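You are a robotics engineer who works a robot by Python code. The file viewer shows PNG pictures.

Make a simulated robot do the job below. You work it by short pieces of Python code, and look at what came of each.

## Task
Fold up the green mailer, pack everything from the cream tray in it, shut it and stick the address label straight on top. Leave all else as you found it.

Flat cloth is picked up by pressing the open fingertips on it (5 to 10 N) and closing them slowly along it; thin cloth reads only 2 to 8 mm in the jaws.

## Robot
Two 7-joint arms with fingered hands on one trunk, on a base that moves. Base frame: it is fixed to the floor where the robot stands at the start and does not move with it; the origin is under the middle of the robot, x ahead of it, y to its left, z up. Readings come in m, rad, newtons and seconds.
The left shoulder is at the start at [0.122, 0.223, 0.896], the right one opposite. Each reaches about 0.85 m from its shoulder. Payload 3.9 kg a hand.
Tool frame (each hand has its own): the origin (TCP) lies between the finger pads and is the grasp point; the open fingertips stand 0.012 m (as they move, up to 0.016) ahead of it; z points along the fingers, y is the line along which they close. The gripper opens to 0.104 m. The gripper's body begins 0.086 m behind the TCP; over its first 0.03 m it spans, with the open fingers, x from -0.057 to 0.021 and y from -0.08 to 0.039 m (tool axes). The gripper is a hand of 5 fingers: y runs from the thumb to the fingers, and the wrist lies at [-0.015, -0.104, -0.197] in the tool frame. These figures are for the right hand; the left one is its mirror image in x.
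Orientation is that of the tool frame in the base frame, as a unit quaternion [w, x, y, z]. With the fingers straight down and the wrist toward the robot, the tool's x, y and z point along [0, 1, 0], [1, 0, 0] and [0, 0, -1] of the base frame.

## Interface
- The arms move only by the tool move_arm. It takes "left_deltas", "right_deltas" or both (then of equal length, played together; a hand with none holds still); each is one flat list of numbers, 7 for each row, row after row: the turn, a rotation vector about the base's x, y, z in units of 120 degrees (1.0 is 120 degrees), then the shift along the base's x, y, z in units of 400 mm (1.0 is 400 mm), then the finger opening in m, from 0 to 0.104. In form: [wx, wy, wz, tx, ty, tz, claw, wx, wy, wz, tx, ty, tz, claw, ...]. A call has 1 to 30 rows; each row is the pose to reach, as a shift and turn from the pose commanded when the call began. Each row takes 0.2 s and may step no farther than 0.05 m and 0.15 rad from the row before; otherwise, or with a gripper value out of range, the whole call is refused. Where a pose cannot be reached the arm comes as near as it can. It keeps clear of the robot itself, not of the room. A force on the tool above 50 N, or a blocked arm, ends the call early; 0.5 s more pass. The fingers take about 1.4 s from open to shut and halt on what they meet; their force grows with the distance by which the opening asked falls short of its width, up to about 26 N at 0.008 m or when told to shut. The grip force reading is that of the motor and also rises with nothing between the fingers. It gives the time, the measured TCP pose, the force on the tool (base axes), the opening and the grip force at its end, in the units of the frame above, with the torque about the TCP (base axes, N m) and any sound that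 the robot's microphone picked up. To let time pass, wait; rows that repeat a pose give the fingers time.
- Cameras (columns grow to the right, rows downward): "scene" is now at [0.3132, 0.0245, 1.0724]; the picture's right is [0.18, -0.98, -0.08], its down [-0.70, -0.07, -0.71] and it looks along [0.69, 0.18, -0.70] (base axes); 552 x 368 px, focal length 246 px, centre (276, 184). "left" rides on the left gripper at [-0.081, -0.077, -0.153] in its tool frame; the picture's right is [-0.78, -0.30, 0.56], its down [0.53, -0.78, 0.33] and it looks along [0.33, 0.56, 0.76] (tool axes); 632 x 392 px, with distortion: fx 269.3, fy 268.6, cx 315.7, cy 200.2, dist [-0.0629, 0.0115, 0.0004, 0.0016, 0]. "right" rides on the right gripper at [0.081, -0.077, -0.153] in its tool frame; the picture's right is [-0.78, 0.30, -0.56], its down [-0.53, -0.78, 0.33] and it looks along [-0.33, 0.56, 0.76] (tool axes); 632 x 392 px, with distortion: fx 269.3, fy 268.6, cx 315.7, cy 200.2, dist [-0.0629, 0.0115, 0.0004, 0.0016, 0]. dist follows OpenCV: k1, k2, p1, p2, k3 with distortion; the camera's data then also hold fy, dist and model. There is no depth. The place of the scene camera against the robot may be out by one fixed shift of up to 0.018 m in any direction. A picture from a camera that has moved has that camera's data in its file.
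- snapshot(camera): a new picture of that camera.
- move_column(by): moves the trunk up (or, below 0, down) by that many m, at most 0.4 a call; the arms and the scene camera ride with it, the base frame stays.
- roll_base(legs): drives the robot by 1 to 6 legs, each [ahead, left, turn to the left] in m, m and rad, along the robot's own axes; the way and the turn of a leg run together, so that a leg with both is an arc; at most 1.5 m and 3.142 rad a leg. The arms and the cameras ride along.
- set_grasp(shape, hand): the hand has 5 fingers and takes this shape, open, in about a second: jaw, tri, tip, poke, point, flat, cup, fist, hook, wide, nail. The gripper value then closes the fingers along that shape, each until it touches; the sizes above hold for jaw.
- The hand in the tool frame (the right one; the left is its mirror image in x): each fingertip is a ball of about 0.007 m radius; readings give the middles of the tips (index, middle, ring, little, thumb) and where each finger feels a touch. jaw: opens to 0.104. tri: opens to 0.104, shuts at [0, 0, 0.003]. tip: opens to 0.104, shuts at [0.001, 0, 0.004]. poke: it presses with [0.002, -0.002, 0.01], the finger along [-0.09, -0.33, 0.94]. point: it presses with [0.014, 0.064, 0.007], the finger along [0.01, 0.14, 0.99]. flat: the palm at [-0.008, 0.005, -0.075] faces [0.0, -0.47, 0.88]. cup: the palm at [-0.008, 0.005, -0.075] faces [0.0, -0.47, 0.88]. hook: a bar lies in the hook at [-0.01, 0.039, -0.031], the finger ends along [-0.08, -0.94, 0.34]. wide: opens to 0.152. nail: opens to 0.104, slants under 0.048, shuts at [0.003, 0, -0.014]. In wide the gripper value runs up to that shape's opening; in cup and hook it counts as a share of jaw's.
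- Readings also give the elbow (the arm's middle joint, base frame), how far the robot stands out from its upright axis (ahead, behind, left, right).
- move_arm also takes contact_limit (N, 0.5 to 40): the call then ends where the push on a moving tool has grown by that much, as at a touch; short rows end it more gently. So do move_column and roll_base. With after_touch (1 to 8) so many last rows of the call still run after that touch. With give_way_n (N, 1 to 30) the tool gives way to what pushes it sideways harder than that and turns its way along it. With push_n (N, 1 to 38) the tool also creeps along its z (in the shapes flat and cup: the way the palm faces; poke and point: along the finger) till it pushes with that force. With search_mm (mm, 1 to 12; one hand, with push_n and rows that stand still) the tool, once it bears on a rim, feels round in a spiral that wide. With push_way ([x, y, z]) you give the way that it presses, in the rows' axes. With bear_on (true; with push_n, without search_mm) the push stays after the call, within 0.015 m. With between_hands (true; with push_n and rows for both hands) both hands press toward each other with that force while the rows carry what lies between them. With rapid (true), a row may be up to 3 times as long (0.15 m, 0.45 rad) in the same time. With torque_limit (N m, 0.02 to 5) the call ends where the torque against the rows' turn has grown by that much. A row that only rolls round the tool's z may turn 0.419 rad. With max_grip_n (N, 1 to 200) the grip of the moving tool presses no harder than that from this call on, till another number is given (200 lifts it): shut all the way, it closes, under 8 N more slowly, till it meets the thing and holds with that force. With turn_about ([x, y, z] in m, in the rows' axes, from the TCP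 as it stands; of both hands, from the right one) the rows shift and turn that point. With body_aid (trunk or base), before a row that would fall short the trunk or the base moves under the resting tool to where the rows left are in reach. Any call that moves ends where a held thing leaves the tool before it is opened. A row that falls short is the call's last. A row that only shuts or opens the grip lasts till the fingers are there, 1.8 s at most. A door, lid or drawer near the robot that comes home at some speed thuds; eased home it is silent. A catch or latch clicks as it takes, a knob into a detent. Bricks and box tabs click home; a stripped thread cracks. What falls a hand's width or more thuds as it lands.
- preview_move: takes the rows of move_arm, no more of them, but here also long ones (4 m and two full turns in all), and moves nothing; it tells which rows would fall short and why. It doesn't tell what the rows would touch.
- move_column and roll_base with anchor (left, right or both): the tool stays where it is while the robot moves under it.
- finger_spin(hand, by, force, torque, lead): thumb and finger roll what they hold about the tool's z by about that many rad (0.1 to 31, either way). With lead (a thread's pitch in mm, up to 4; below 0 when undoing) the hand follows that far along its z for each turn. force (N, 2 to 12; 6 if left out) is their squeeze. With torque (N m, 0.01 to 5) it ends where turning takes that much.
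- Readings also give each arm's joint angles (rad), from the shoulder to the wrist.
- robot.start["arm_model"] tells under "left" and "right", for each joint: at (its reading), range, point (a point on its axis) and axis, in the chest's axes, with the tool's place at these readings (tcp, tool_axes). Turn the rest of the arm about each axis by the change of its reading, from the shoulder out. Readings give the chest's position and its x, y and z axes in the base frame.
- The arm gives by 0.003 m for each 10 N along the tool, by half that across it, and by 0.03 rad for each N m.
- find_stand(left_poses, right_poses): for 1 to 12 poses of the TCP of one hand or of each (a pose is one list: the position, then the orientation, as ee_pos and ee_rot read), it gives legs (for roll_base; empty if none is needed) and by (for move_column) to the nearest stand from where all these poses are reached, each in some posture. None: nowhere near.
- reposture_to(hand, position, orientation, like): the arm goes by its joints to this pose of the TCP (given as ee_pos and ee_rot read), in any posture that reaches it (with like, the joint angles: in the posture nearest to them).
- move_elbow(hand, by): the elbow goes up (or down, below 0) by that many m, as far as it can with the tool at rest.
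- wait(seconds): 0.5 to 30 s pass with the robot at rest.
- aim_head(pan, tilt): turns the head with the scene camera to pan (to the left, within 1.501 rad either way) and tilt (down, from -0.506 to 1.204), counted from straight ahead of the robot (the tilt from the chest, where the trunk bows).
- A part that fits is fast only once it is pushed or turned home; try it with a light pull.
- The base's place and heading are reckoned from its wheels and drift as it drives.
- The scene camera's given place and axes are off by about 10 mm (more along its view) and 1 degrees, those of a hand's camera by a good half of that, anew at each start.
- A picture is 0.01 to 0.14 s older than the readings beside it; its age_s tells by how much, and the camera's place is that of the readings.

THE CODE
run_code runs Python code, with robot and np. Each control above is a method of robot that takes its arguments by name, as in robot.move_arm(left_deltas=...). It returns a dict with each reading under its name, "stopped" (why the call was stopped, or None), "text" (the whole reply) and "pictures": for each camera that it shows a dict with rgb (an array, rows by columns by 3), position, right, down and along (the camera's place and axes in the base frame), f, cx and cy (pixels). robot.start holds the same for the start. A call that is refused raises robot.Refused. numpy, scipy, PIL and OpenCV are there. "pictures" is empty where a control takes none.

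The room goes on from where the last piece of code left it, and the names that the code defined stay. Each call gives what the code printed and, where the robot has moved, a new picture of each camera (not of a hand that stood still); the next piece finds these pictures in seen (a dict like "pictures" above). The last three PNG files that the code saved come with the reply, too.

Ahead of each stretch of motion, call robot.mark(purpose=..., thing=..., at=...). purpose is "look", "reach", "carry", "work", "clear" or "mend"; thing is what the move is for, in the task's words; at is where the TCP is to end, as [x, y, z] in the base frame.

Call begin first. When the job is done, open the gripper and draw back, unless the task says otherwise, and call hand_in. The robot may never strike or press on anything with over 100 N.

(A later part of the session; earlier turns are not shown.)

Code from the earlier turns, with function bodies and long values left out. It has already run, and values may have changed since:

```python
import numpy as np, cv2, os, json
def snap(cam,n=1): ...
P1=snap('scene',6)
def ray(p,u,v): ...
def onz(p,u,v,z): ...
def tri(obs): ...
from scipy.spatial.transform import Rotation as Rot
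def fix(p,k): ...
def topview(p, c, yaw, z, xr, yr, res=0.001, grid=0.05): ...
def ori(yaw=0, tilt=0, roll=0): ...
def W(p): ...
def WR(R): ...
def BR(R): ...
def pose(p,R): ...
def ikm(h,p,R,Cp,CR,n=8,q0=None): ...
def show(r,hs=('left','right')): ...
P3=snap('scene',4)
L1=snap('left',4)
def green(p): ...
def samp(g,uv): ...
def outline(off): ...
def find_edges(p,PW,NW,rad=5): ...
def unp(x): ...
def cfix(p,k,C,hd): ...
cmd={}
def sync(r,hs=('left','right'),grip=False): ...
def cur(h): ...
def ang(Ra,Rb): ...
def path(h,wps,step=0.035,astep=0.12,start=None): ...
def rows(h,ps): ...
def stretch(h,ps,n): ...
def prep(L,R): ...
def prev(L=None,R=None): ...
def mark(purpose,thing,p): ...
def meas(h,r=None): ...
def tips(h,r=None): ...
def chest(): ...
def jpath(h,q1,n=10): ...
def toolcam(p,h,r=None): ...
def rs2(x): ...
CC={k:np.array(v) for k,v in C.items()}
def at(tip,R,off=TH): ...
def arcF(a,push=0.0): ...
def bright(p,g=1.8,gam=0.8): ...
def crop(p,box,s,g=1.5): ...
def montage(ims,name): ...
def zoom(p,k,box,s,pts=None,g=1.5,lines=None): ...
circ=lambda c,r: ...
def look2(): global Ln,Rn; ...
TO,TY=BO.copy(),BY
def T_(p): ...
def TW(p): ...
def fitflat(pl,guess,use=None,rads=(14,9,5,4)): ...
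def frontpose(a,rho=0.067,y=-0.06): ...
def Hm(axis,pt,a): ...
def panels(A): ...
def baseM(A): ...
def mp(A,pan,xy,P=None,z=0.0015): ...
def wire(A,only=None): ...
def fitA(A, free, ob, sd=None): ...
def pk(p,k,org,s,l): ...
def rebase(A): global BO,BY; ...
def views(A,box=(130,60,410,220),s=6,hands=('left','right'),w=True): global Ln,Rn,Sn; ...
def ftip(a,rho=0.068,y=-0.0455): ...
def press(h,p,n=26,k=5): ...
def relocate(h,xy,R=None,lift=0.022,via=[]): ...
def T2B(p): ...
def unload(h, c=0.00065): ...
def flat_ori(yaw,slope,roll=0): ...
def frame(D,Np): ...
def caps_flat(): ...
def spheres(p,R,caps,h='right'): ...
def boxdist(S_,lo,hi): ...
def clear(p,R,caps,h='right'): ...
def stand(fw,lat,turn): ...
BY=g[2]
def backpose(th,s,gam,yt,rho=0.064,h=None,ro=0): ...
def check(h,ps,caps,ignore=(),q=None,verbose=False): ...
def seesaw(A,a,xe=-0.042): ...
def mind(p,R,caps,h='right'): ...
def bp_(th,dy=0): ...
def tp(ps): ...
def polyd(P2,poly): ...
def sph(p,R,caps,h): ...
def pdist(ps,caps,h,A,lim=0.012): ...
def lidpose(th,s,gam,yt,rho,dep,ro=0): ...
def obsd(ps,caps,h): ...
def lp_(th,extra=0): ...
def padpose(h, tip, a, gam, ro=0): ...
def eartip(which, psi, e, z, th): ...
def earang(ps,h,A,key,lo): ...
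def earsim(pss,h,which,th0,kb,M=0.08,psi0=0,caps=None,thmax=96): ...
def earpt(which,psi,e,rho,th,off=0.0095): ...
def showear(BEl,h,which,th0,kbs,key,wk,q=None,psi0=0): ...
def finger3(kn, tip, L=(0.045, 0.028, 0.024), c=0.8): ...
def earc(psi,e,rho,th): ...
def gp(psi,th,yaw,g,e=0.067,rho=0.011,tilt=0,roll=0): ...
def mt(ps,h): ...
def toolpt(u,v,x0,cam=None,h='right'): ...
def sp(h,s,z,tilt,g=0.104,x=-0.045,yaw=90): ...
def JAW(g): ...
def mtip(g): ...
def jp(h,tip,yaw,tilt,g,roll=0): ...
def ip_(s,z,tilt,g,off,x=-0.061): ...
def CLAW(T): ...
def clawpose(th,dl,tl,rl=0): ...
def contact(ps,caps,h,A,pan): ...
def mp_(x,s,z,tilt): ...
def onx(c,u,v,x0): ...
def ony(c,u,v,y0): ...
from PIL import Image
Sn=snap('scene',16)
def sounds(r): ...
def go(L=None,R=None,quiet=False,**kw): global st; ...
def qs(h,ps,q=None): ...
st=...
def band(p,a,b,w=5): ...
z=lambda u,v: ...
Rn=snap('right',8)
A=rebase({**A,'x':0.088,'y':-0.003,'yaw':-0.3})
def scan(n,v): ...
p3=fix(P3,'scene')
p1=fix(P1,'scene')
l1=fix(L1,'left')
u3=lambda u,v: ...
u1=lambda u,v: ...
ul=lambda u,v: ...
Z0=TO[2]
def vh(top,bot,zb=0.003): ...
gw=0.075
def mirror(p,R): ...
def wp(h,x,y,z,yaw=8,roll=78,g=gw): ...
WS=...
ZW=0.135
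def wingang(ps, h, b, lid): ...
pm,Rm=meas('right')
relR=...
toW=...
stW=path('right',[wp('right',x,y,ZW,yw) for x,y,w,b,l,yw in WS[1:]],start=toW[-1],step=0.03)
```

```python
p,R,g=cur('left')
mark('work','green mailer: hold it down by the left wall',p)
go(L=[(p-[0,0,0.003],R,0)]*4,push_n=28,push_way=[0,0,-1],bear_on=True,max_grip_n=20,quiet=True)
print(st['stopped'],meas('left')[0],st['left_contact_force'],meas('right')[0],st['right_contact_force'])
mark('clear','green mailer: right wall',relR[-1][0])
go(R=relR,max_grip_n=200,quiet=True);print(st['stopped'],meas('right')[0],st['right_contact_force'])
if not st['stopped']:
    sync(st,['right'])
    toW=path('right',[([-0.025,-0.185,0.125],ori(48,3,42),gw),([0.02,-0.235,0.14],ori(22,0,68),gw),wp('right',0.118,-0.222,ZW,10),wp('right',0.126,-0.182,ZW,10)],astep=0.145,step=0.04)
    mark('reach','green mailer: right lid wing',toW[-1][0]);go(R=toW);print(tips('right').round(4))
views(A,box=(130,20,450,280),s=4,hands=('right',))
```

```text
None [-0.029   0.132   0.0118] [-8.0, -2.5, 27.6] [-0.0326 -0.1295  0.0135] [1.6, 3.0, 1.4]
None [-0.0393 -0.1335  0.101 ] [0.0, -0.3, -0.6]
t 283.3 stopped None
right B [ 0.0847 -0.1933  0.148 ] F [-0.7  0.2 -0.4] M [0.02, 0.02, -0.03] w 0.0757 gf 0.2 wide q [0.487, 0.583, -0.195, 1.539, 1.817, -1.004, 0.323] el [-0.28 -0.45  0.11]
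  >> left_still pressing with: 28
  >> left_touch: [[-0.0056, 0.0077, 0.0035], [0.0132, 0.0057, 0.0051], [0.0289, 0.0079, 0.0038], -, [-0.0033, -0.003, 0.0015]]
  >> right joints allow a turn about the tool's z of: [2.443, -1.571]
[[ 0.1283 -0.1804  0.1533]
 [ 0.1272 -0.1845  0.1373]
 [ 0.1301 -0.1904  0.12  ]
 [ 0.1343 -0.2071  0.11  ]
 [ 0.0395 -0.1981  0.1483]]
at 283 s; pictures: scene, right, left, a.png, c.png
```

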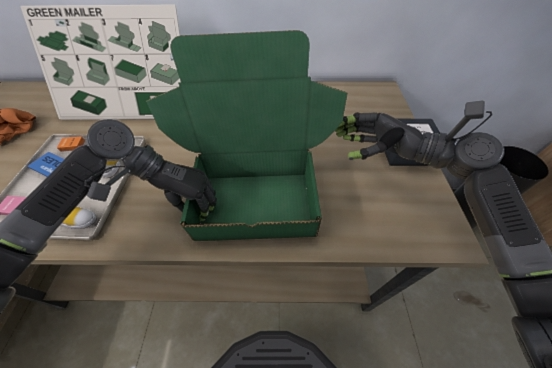

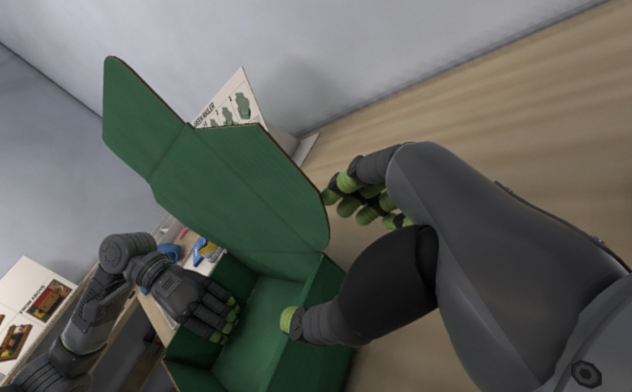

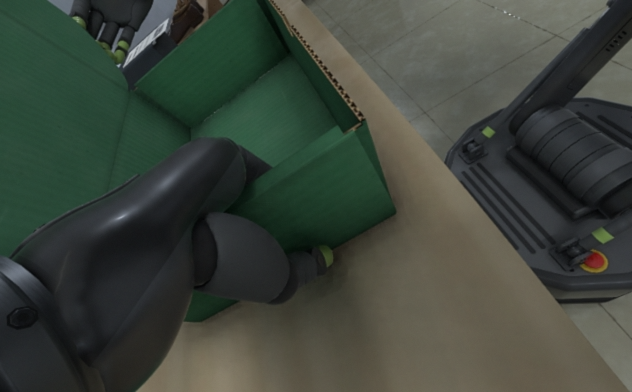

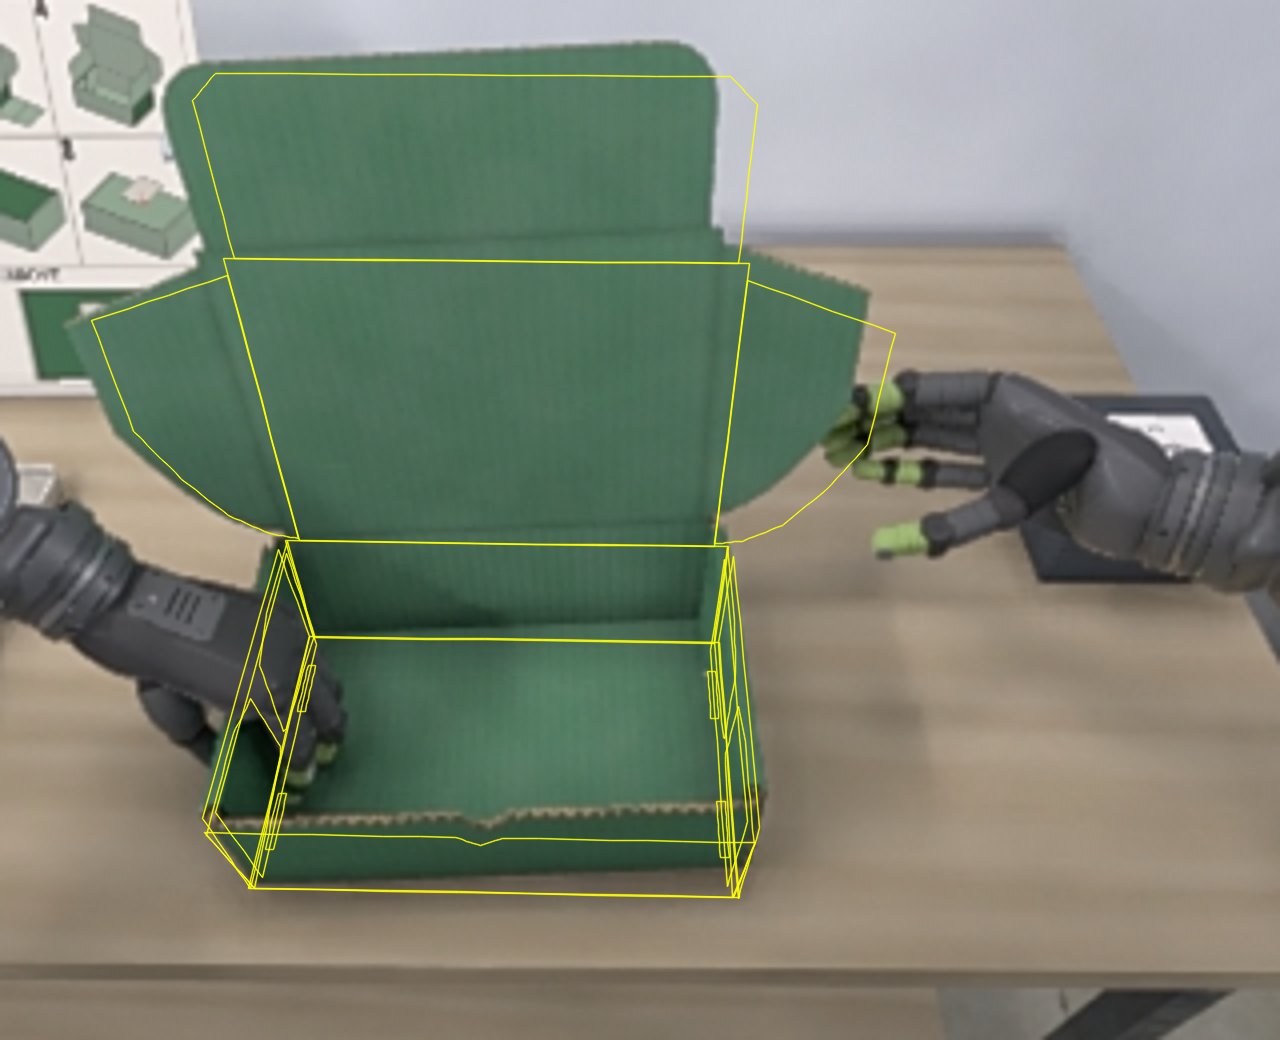

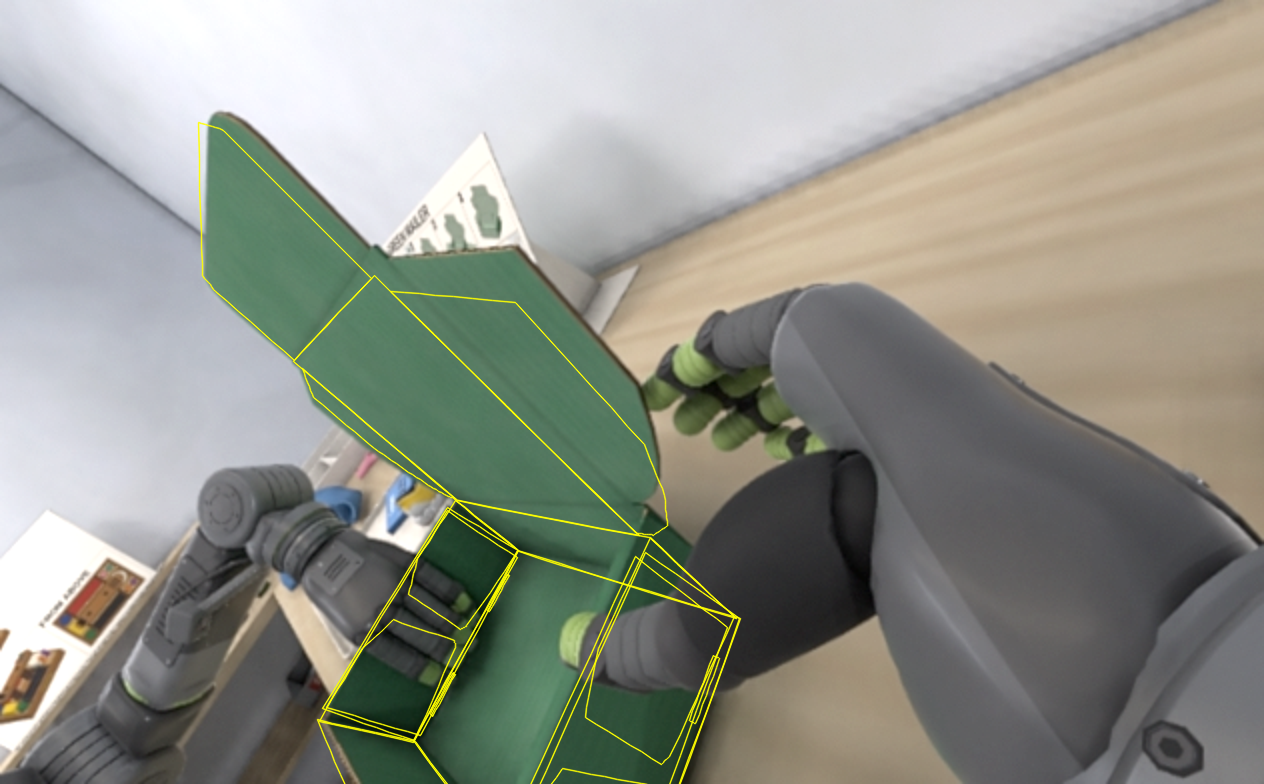

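```python
ob=pk(Sn,'scene',(130,20),4,[(252,884,'base',(-.087,.133)),(752,866,'base',(-.087,-.133)),(722,227,'lid',(.338,-.122)),(195,252,'lid',(.338,.122)),(868,291,'wR',(.306,-.1955)),(67,326,'wL',(.306,.1955)),(713,516,'lid',(.169,-.122)),(486,827,'f',(-.159,0))])
ob+=pk(Rn,'right',(0,0),2,[(378,246,'lid',(.338,-.122)),(519,246,'wR',(.306,-.1955)),(645,503,'lid',(.169,-.122)),(297,360,'lid',(.338,.122)),(455,500,'lid',(.169,.122)),(517,551,'base',(.087,.1257))])
Ln=snap('left',2)
ob+=pk(Ln,'left',(0,0),1,[(395.5,212,'base',(-.087,.133)),(191,141,'base',(.087,-.1257)),(290,55,'base',(-.087,-.1257)),(133,91,'b',(.169,-.13)),(190,322,'base',(.087,.133))])
A2=fitA({**A,'wR':0,'wL':0},['x','y','z','yaw','roll','pitch','b','lid','f'],ob)
views(A2,box=(130,20,450,280),s=4)
```

```text
{'x': 0.0128, 'y': 0.001, 'z': 0.0042, 'yaw': 3.1052, 'roll': -0.7118, 'pitch': 0.1179, 'b': 86.9443, 'lid': -3.6535, 'f': 80.3898} res [ 1.3 -1.8 -2.  -1.9  1.1  1.8  1.5 -0.2  0.7  0.9  0.5 -1.3 -2.8  1.2  0.7  0.   0.1  0.   1.6 -0.8 -4.8 -0.2 -3.7 -0.4 -0.8 -1.8  1.5 -3.5 -2.5
  0.  -1.5 -6.1  1.6  1.  -0.1  1.6  6.6  1.6]
at 283 s; pictures: a.png, b.png, c.png
```

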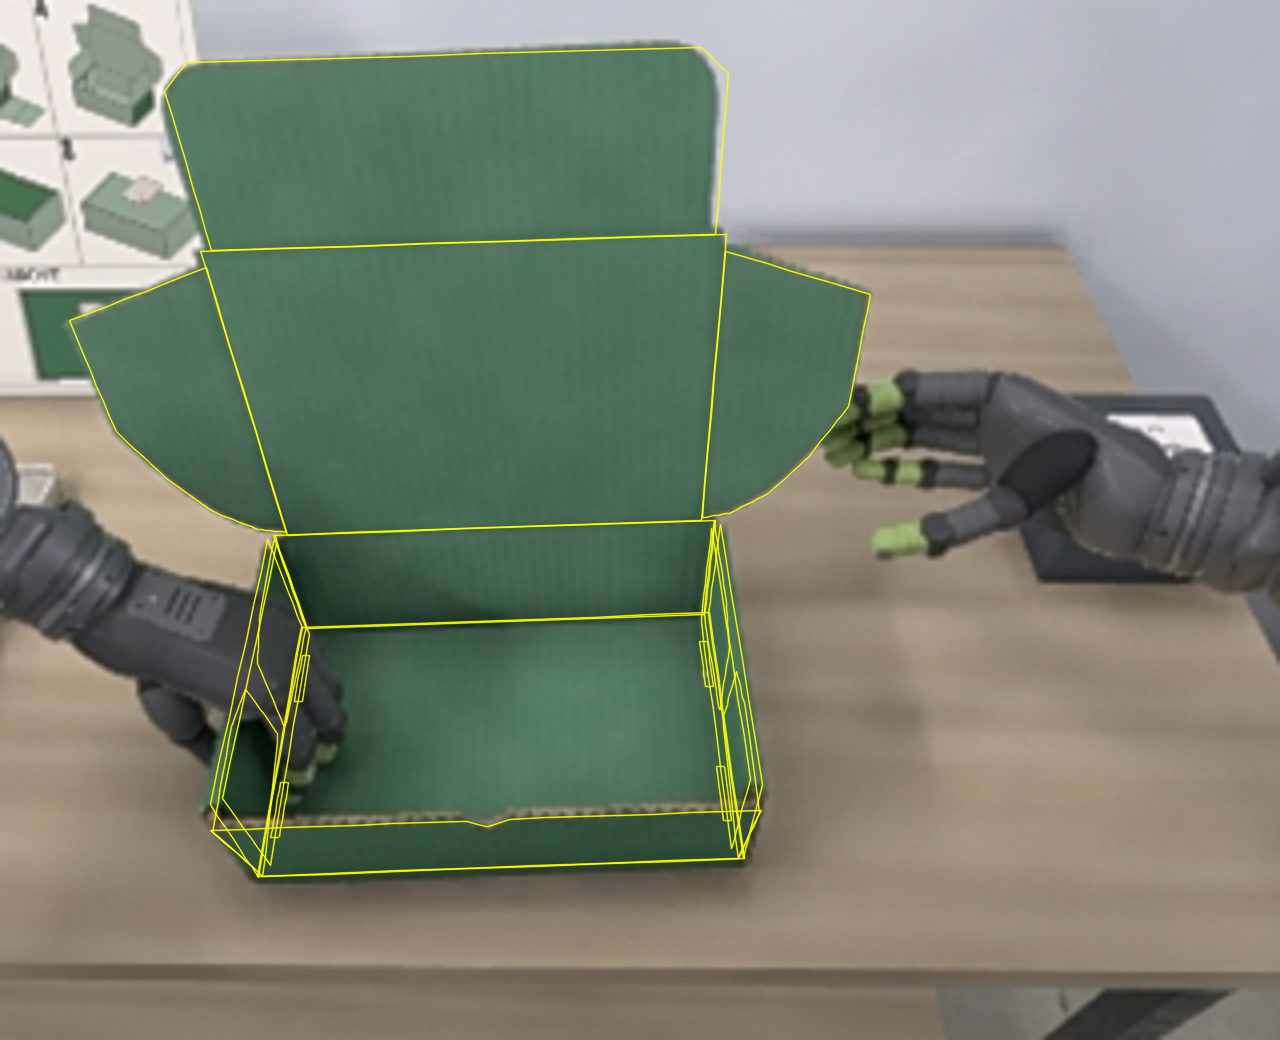

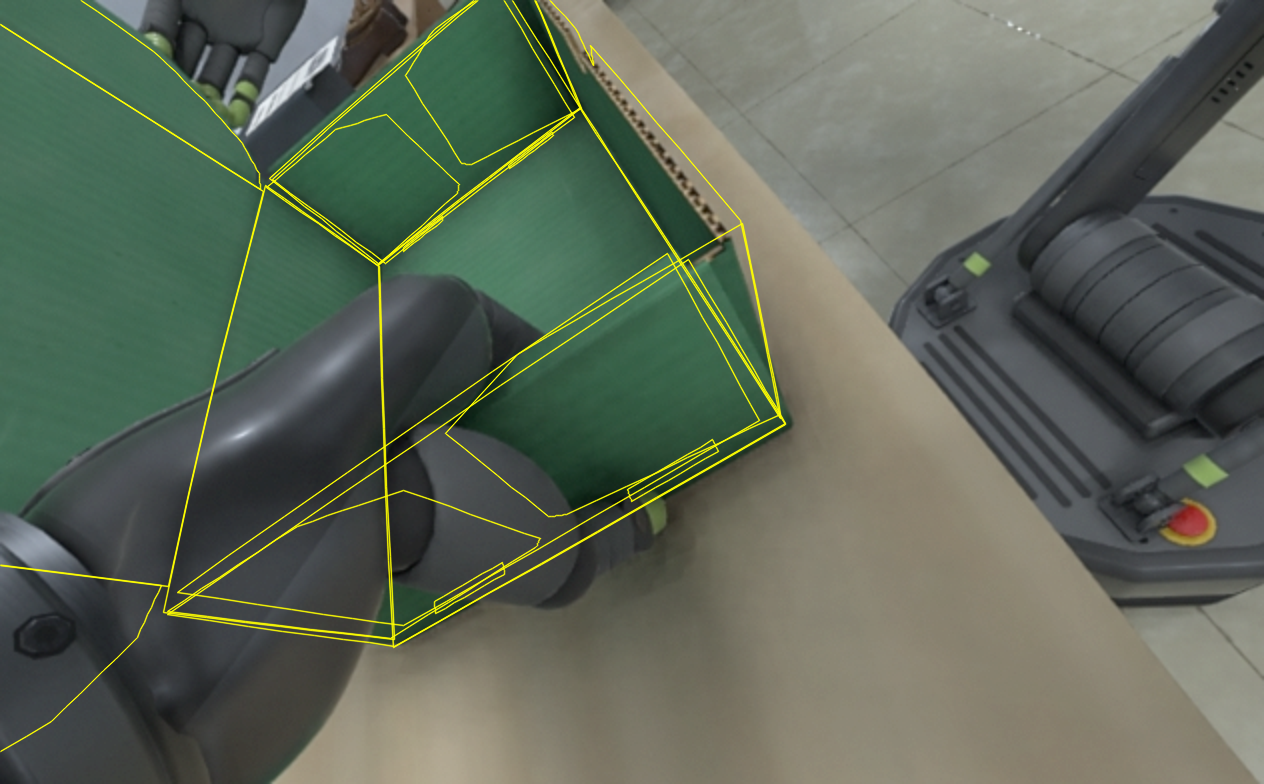

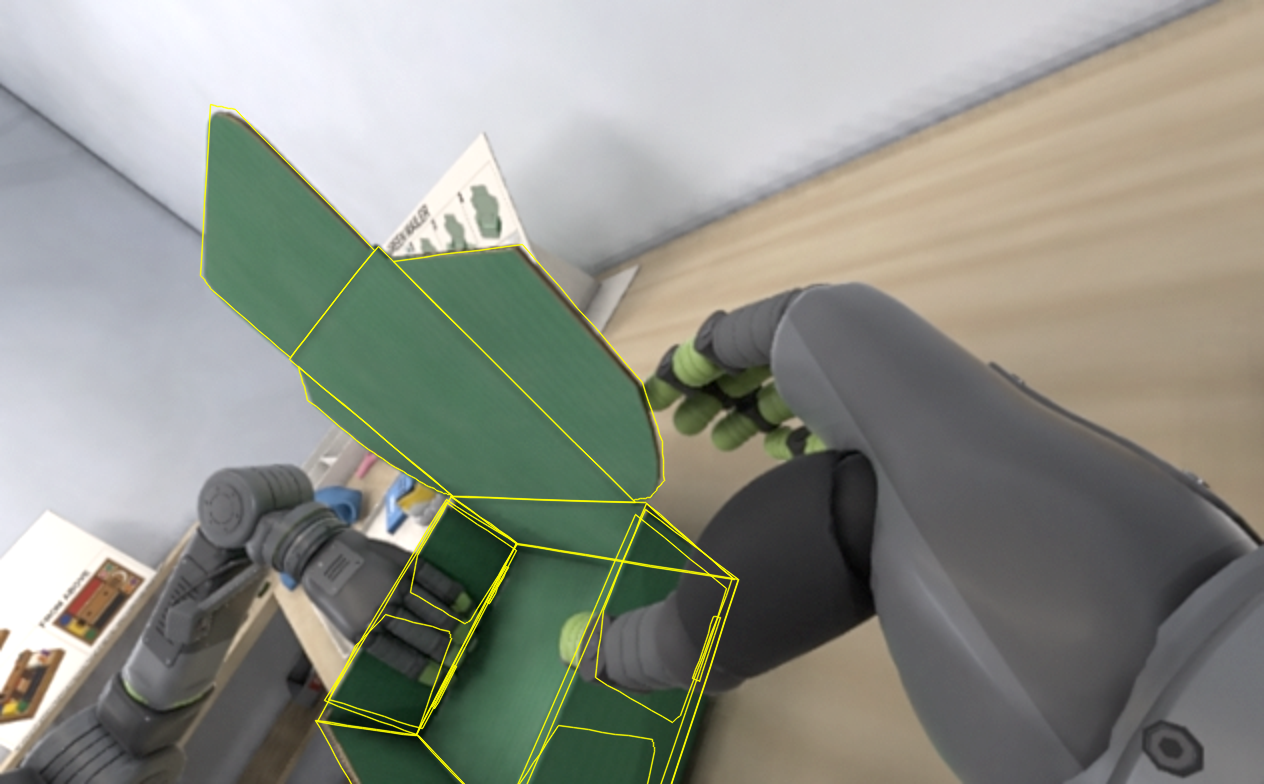

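```python
A=rebase({**A2,'f':83,'b':85.5,'lid':-2.3});sync(st,['right']);ZW=0.141
print(tips('right').round(4))
stW=path('right',[wp('right',0.118,-0.178,ZW,9)]+[wp('right',x,y,ZW,yw) for x,y,yw in [(0.088,-0.177,9),(0.058,-0.169,8),(0.041,-0.151,4),(0.039,-0.128,0)]],step=0.03)
mark('work','green mailer: fold the right lid wing in',stW[-1][0]);go(R=stW);print(tips('right').round(4),st['left_contact_force'])
views({**A,'wR':93},box=(130,20,450,280),s=4,hands=('right',))
```

```text
box in table frame [-0.0834 -0.0076  0.    ] 2.4
[[ 0.1055 -0.1874  0.1533]
 [ 0.1042 -0.1914  0.1373]
 [ 0.1067 -0.1975  0.12  ]
 [ 0.1101 -0.2144  0.11  ]
 [ 0.0159 -0.2002  0.1483]]
t 285.2 stopped None
right B [-0.0038 -0.1315  0.1525] F [-0.3 -2.7  0.5] M [0.03, -0.01, -0.12] w 0.073 gf 0.1 wide q [0.251, 0.62, -0.248, 1.988, 1.454, -0.707, 0.728] el [-0.37 -0.44  0.09]
  >> left_still pressing with: 28
  >> left_touch: [[-0.0052, 0.0066, 0.0035], [0.013, 0.0062, 0.0051], [0.0297, 0.0078, 0.005], -, [-0.0023, -0.0031, 0.0016]]
  >> right_touch: [[0.0103, 0.046, 0.0119], -, -, -, -]
  >> right joints allow a turn about the tool's z of: [2.618, -3.316]
[[ 0.0404 -0.1254  0.1584]
 [ 0.0395 -0.1305  0.1416]
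 [ 0.0412 -0.137   0.1244]
 [ 0.0424 -0.1543  0.1146]
 [-0.0492 -0.1281  0.1529]] [-0.9, 1.1, 26.1]
at 285 s; pictures: scene, right, a.png, c.png
```

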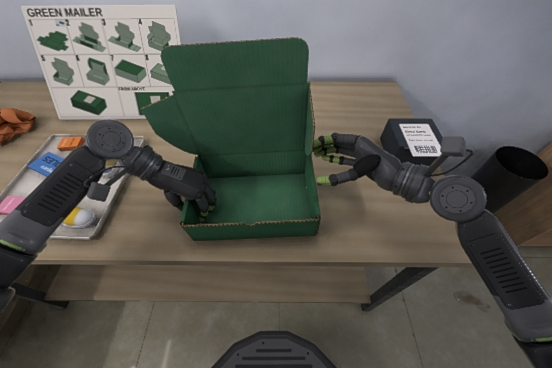

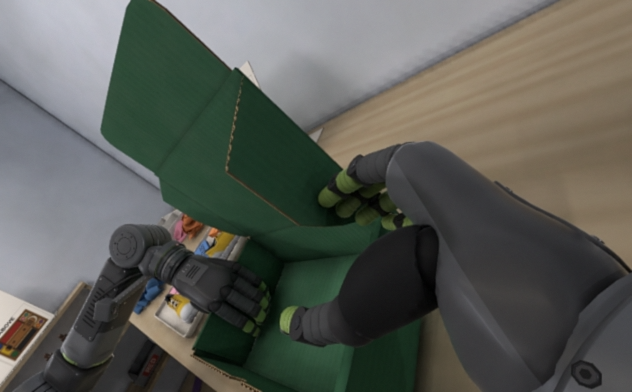

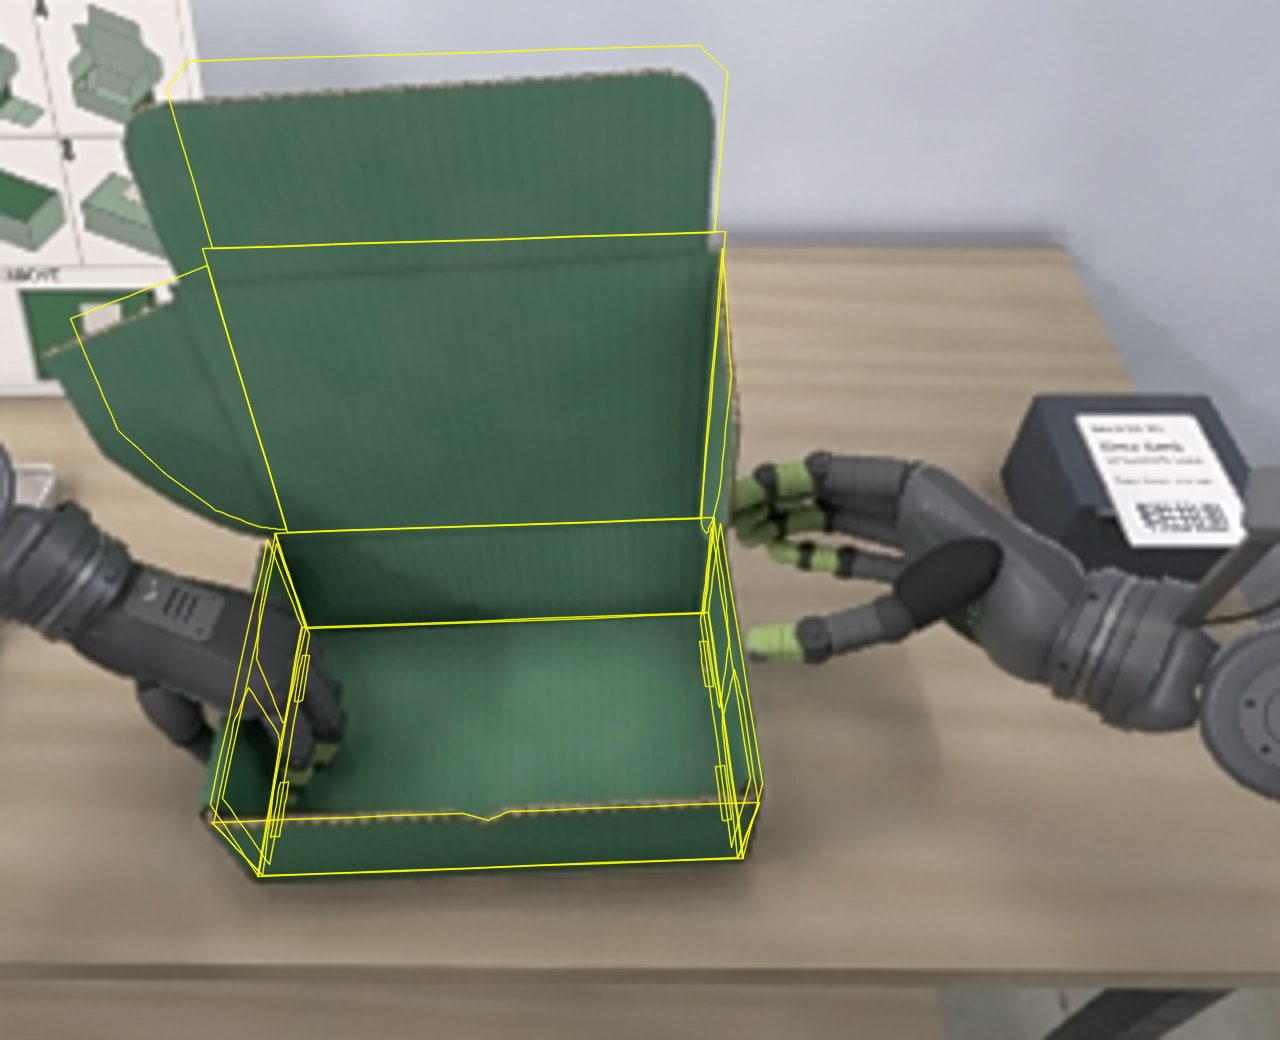

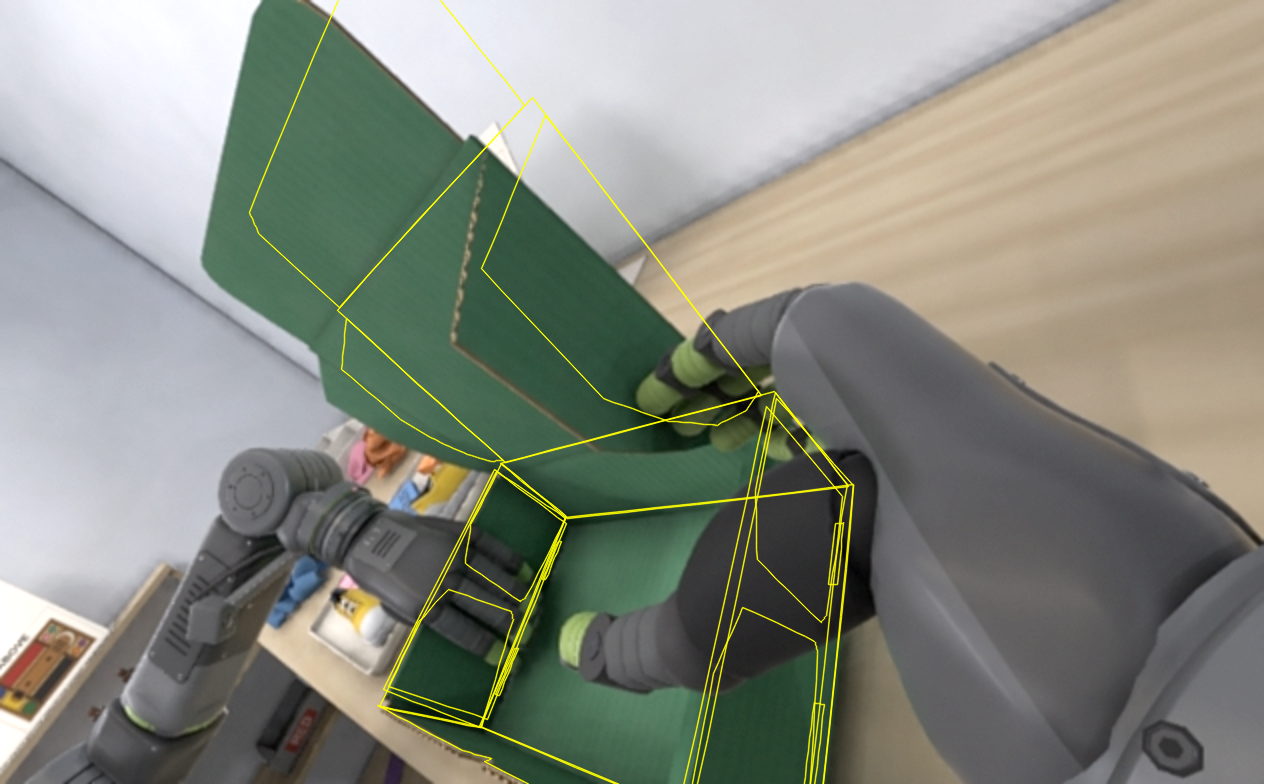

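```python
s2=path('right',[wp('right',x,y,ZW,yw) for x,y,yw in [(0.047,-0.104,-3),(0.059,-0.087,-6),(0.074,-0.075,-8)]],step=0.03)
mark('work','green mailer: fold the right lid wing in',s2[-1][0]);go(R=s2);print(tips('right').round(4),st['left_contact_force'])
views({**A,'wR':155},box=(130,20,450,280),s=4,hands=('right','left'))
```

```text
t 286.4 stopped None
right B [ 0.0295 -0.0712  0.1542] F [-2.9 -3.1  0.2] M [-0.05, 0.0, -0.18] w 0.0747 gf 0.0 wide q [0.314, 0.407, -0.347, 1.988, 0.958, -0.684, 1.049] el [-0.35 -0.37  0.06]
  >> left_still pressing with: 28
  >> left_touch: [[-0.0048, 0.0072, 0.0044], [0.0126, 0.0061, 0.0044], [0.0294, 0.008, 0.0046], -, [-0.0021, -0.003, 0.0019]]
  >> right_touch: [-, [-0.0124, 0.0612, -0.0055], -, -, -]
  >> right joints allow a turn about the tool's z of: [2.269, -0.175]
[[ 0.0741 -0.0712  0.1601]
 [ 0.0725 -0.0761  0.1433]
 [ 0.0733 -0.0827  0.1261]
 [ 0.0721 -0.0999  0.1161]
 [-0.015  -0.0616  0.1546]] [1.1, 1.7, 26.6]
at 286 s; pictures: scene, right, a.png, b.png, c.png
```

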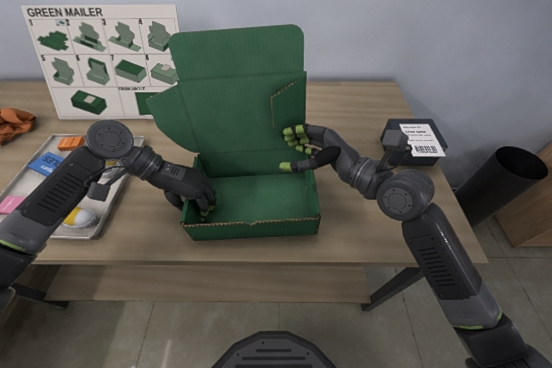

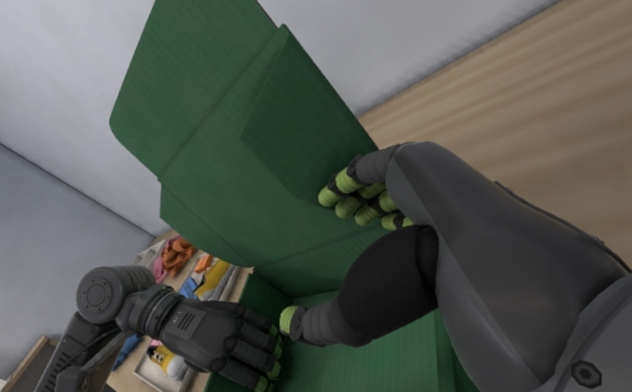

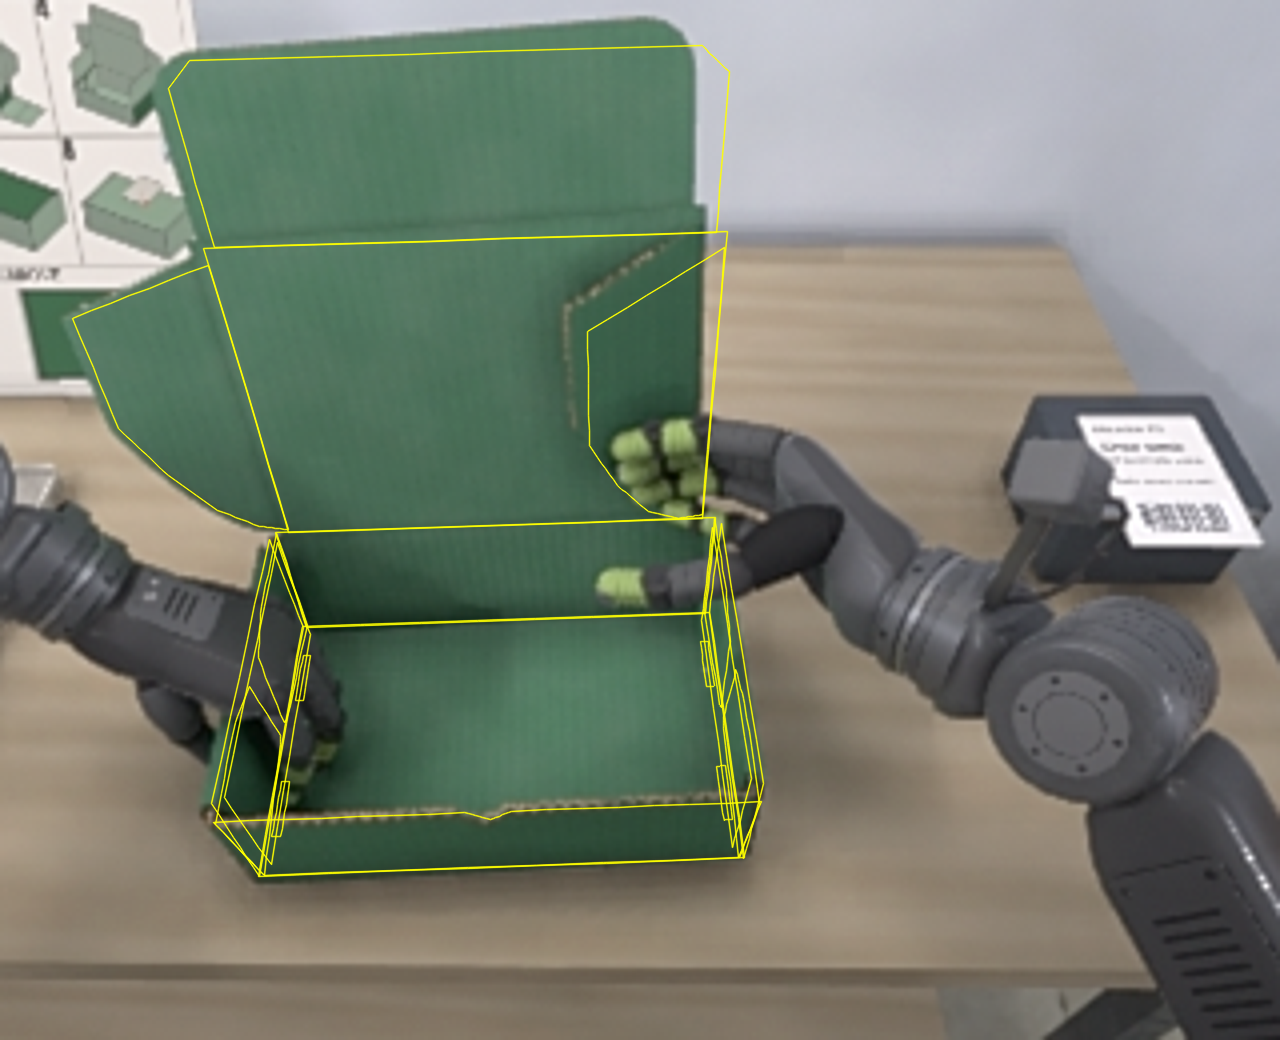

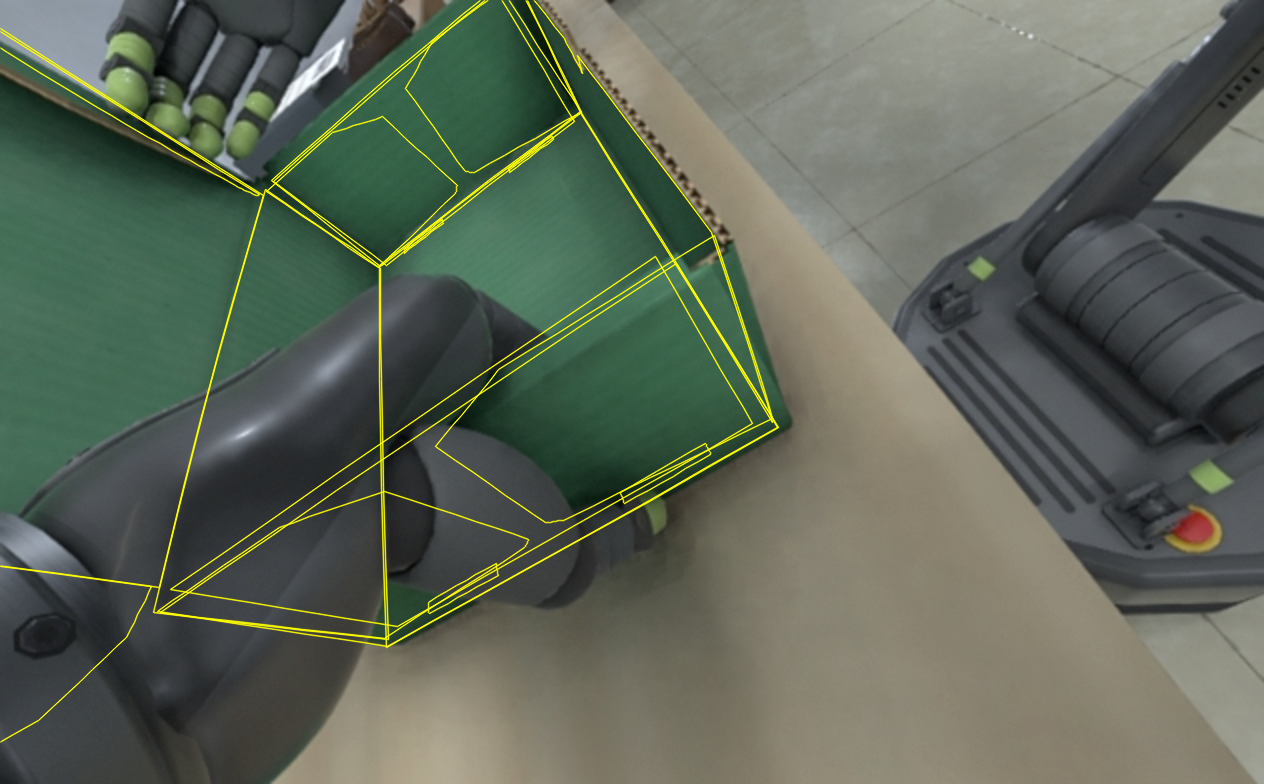

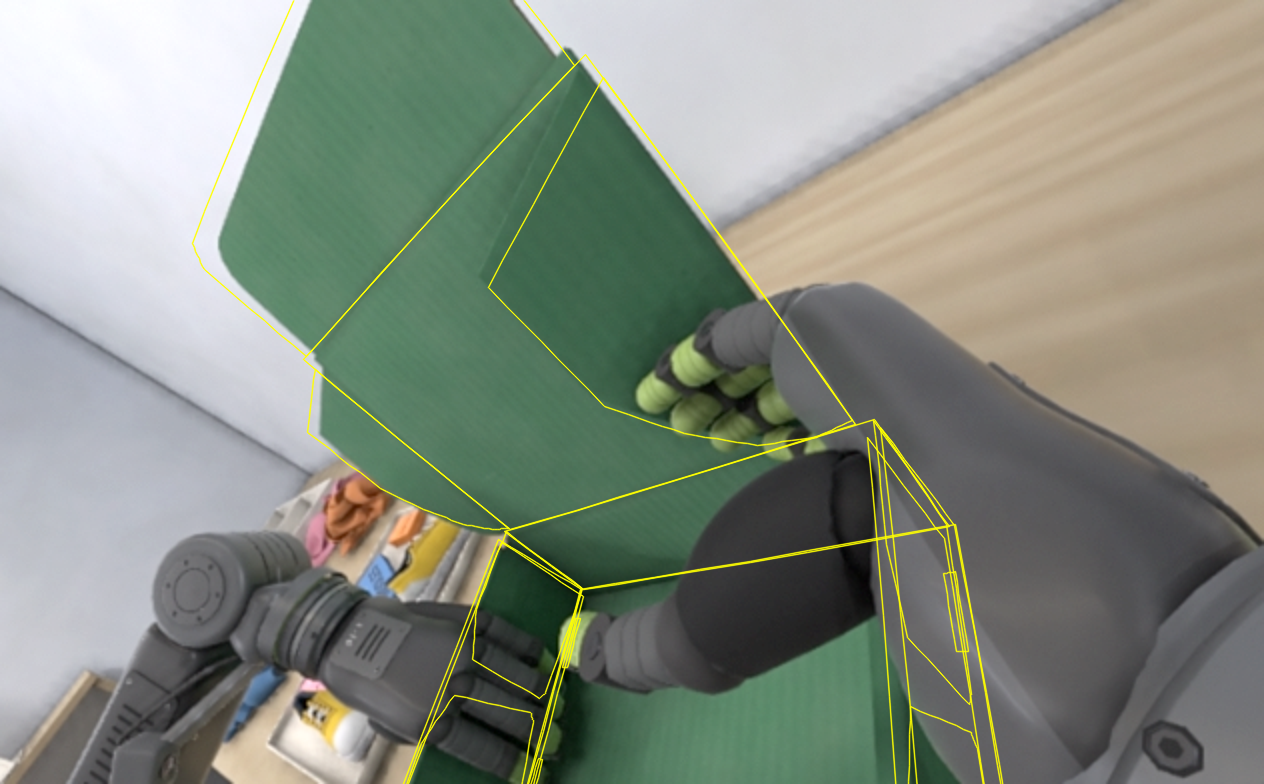

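```python
def TP(p,yaw,tilt=0,roll=0,g=0.08): return np.array(T2B(p),float),ori(yaw-np.degrees(BY-TY),tilt,roll),g
def wq(ps): 
    q=Rot.from_matrix(WR(ps[1])).as_quat();return [float(v) for v in W(ps[0])]+[float(q[3]),float(q[0]),float(q[1]),float(q[2])]
PK={'blue':TP([0.0176,0.5225,0.014],-24),'pink':TP([-0.097,0.547,0.014],-4),'orange':TP([0.109,0.523,0.018],5,8),'orange90':TP([0.102,0.529,0.016],-85,0,15),
    'shoeA':TP([-0.122,0.425,0.032],-2),'shoeB':TP([0.048,0.381,0.032],-90,0,15)}
PL={'blue':([0.008,0.056,0.012],ori(-90,0),0.07),'shoe':([0.005,-0.068,0.03],ori(-90,0,15),0.07)}
Cp,CR=chest();shL=Cp+CR@np.array([0.0369,0.2231,0]);print('shoulder T',T_(shL))
for k,v in {**PK,**{'pl_'+k:v for k,v in PL.items()}}.items():
    wr=W(np.array(v[0])+v[1]@np.array([0.015,-0.104,-0.197]))
    r=robot.find_stand(left_poses=[wq(v)])
    print(k,round(np.linalg.norm(wr-shL),3),r['text'][:160].replace('\n',' | '))
r=robot.find_stand(left_poses=[wq(v) for k,v in PK.items() if k!='orange90']+[wq(v) for v in PL.values()]);print(r['text'])
r=robot.find_stand(left_poses=[wq(v) for k,v in PK.items() if k!='orange']+[wq(v) for v in PL.values()]);print(r['text'])
```

```text
shoulder T [-0.5211  0.1708  0.3489]
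blue 0.622 legs: [[0.075, 0.075, 0.0]] | by: -0.1
pink 0.53 legs: [] | by: -0.1
orange 0.631 legs: [[0.075, 0.075, 0.0]] | by: -0.1
orange90 0.75 legs: [[0.075, 0.225, 0.0]] | by: -0.2
shoeA 0.42 legs: [] | by: 0.0
shoeB 0.63 legs: [[0.075, 0.075, 0.0]] | by: -0.1
pl_blue 0.475 legs: [] | by: 0.0
pl_shoe 0.447 legs: [] | by: 0.0
legs: [[0.075, 0.075, 0.0]]
by: -0.1
legs: [[0.075, 0.075, 0.0]]
by: -0.2
at 286 s; pictures: scene
```

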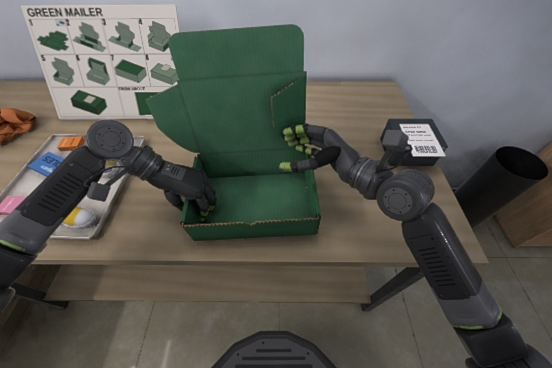

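```python
for k,v in PK.items():
    up=(np.array([-0.03,0.15,0.16]),ori(-80,0),0.07);ab=(v[0]+[0,0,0.1],v[1],0.08)
    r=robot.preview_move(left_deltas=rows('left',[up,ab,v]));print(k,r['text'].split('\n')[0][:330])
print('base T',T_([0.096,-0.0078,0]))
Sn=snap('scene',2);s_=fix(Sn,'scene')
for z in(0.1,0.15,0.2,0.25,0.3): print(z,'base front',T_(onz(s_,276,331,z)).round(3),'shelf edge',T_(onz(s_,276,302,z)).round(3))
```

```text
blue every row is in reach
pink every row is in reach
orange left hand would fall short: row 3 (row 3: the arm is stretched; short by 0.01 m and 0.0 rad; the last pose is in reach with the trunk moved by -0.1 m; with body_aid the robot looks for a place from which the rows are in reach)
orange90 left hand would fall short: row 2, 3 (row 2: the arm is stretched; short by 0.132 m and 0.087 rad; no clear posture reaches the last pose from here; it does with the base 0.141 m ahead and 0.141 to the left; with body_aid the robot looks for a place from which the rows are in reach)
shoeA every row is in reach
shoeB left hand would fall short: row 3 (row 3: the arm is stretched; short by 0.018 m and 0.0 rad; the last pose is in reach with the trunk moved by -0.15 m; with body_aid the robot looks for a place from which the rows are in reach)
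base T [-0.5441 -0.0515 -0.7822]
0.1 base front [-0.275 -0.056 -0.682] shelf edge [-0.164 -0.055 -0.682]
0.15 base front [-0.28  -0.056 -0.632] shelf edge [-0.174 -0.055 -0.632]
0.2 base front [-0.286 -0.056 -0.582] shelf edge [-0.184 -0.055 -0.582]
0.25 base front [-0.291 -0.056 -0.532] shelf edge [-0.194 -0.055 -0.532]
0.3 base front [-0.296 -0.056 -0.482] shelf edge [-0.204 -0.055 -0.482]
at 286 s; pictures: scene
```

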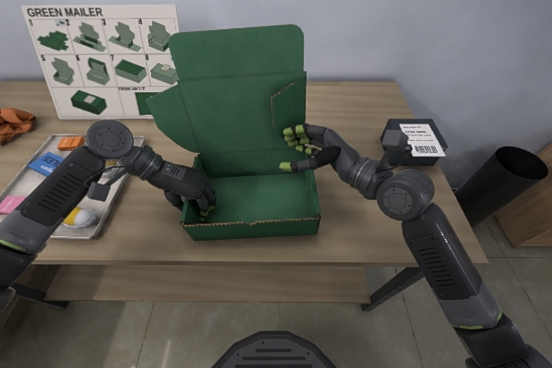

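```python
r1=path('right',[wp('right',0.052,-0.098,ZW,-3),wp('right',0.036,-0.130,ZW,2,76),wp('right',0.025,-0.165,ZW,8,72)],step=0.04)
mark('clear','green mailer: right lid wing',r1[-1][0]);go(R=r1,quiet=True);print(st['stopped'])
unload('left',0.00055);pm,Rm=meas('left')
relL=path('left',[(pm+[0,0,0.002],None,0.035,0.03),(pm+[0,0,0.008],None,0.05),(pm+[-0.002,0,0.04],ori(-88,3,-7),0.06),(pm+[-0.004,0.004,0.09],ori(-80,2,-3),0.07),([-0.03,0.19,0.135],ori(-62,0,0),0.08),([-0.02,0.27,0.15],ori(-42,0,0),0.085)],astep=0.13,step=0.04)
n=len(relL);print(n)
Rw=ori(75,5,5);r2=path('right',[([-0.05,-0.33,0.15],Rw,gw)],step=1,astep=ang(cur('right')[1],Rw)/(n-0.01));print(len(r2),ang(cur('right')[1],Rw)/n)
for q_ in relL: print(q_[0].round(3),pdist(q_,JAW(q_[2]),'left',{**A,'wR':80}),obsd(q_,JAW(q_[2]),'left'))
print([pdist(q_,JAW(q_[2]),'right',{**A,'wR':80}) for q_ in r2])
prev(L=relL,R=r2)
```

```text
None
11
11 0.1421340011022577
[-0.032  0.132  0.013] {'base': (-2.3, 5.9, '+'), 'feL': (5.0, 0.0, '+'), 'beL': (2.9, 17.0, '+'), 'sL': (-1.4, 17.1, '+'), 'iL': (-4.9, 17.0, '-')} {'table': (0.3, 12.9)}
[-0.032  0.132  0.019] {'base': (4.1, 5.9, '+'), 'feL': (6.6, 0.0, '+'), 'beL': (8.1, 17.0, '+'), 'sL': (4.0, 17.0, '+'), 'iL': (0.7, 17.0, '-')} {'table': (5.8, 12.9)}
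[-0.034  0.132  0.051] {} {}
[-0.035  0.134  0.076] {} {}
[-0.036  0.136  0.101] {} {}
[-0.034  0.154  0.112] {} {}
[-0.032  0.172  0.124] {} {}
[-0.03   0.19   0.135] {} {}
[-0.027  0.217  0.14 ] {} {}
[-0.023  0.243  0.145] {} {}
[-0.02  0.27  0.15] {} {}
[{}, {}, {}, {}, {}, {}, {}, {}, {}, {}, {}]
preview 11 every row is in reach
left fingertips at the last pose, as now bent (base frame): [[0.385, 0.431, 0.931], [0.389, 0.448, 0.931], [0.394, 0.463, 0.934], [0.404, 0.476, 0.944], [0.368, 0.441, 0.932]]
right fingertips at the last pose, as now bent (base frame): [[0.583, -0.078, 0.932], [0.6, -0.076, 0.93], [0.617, -0.073, 0.933], [0.632, -0.071, 0.945], [0.602, -0.166, 0.924]]
at 288 s; pictures: scene, right
```

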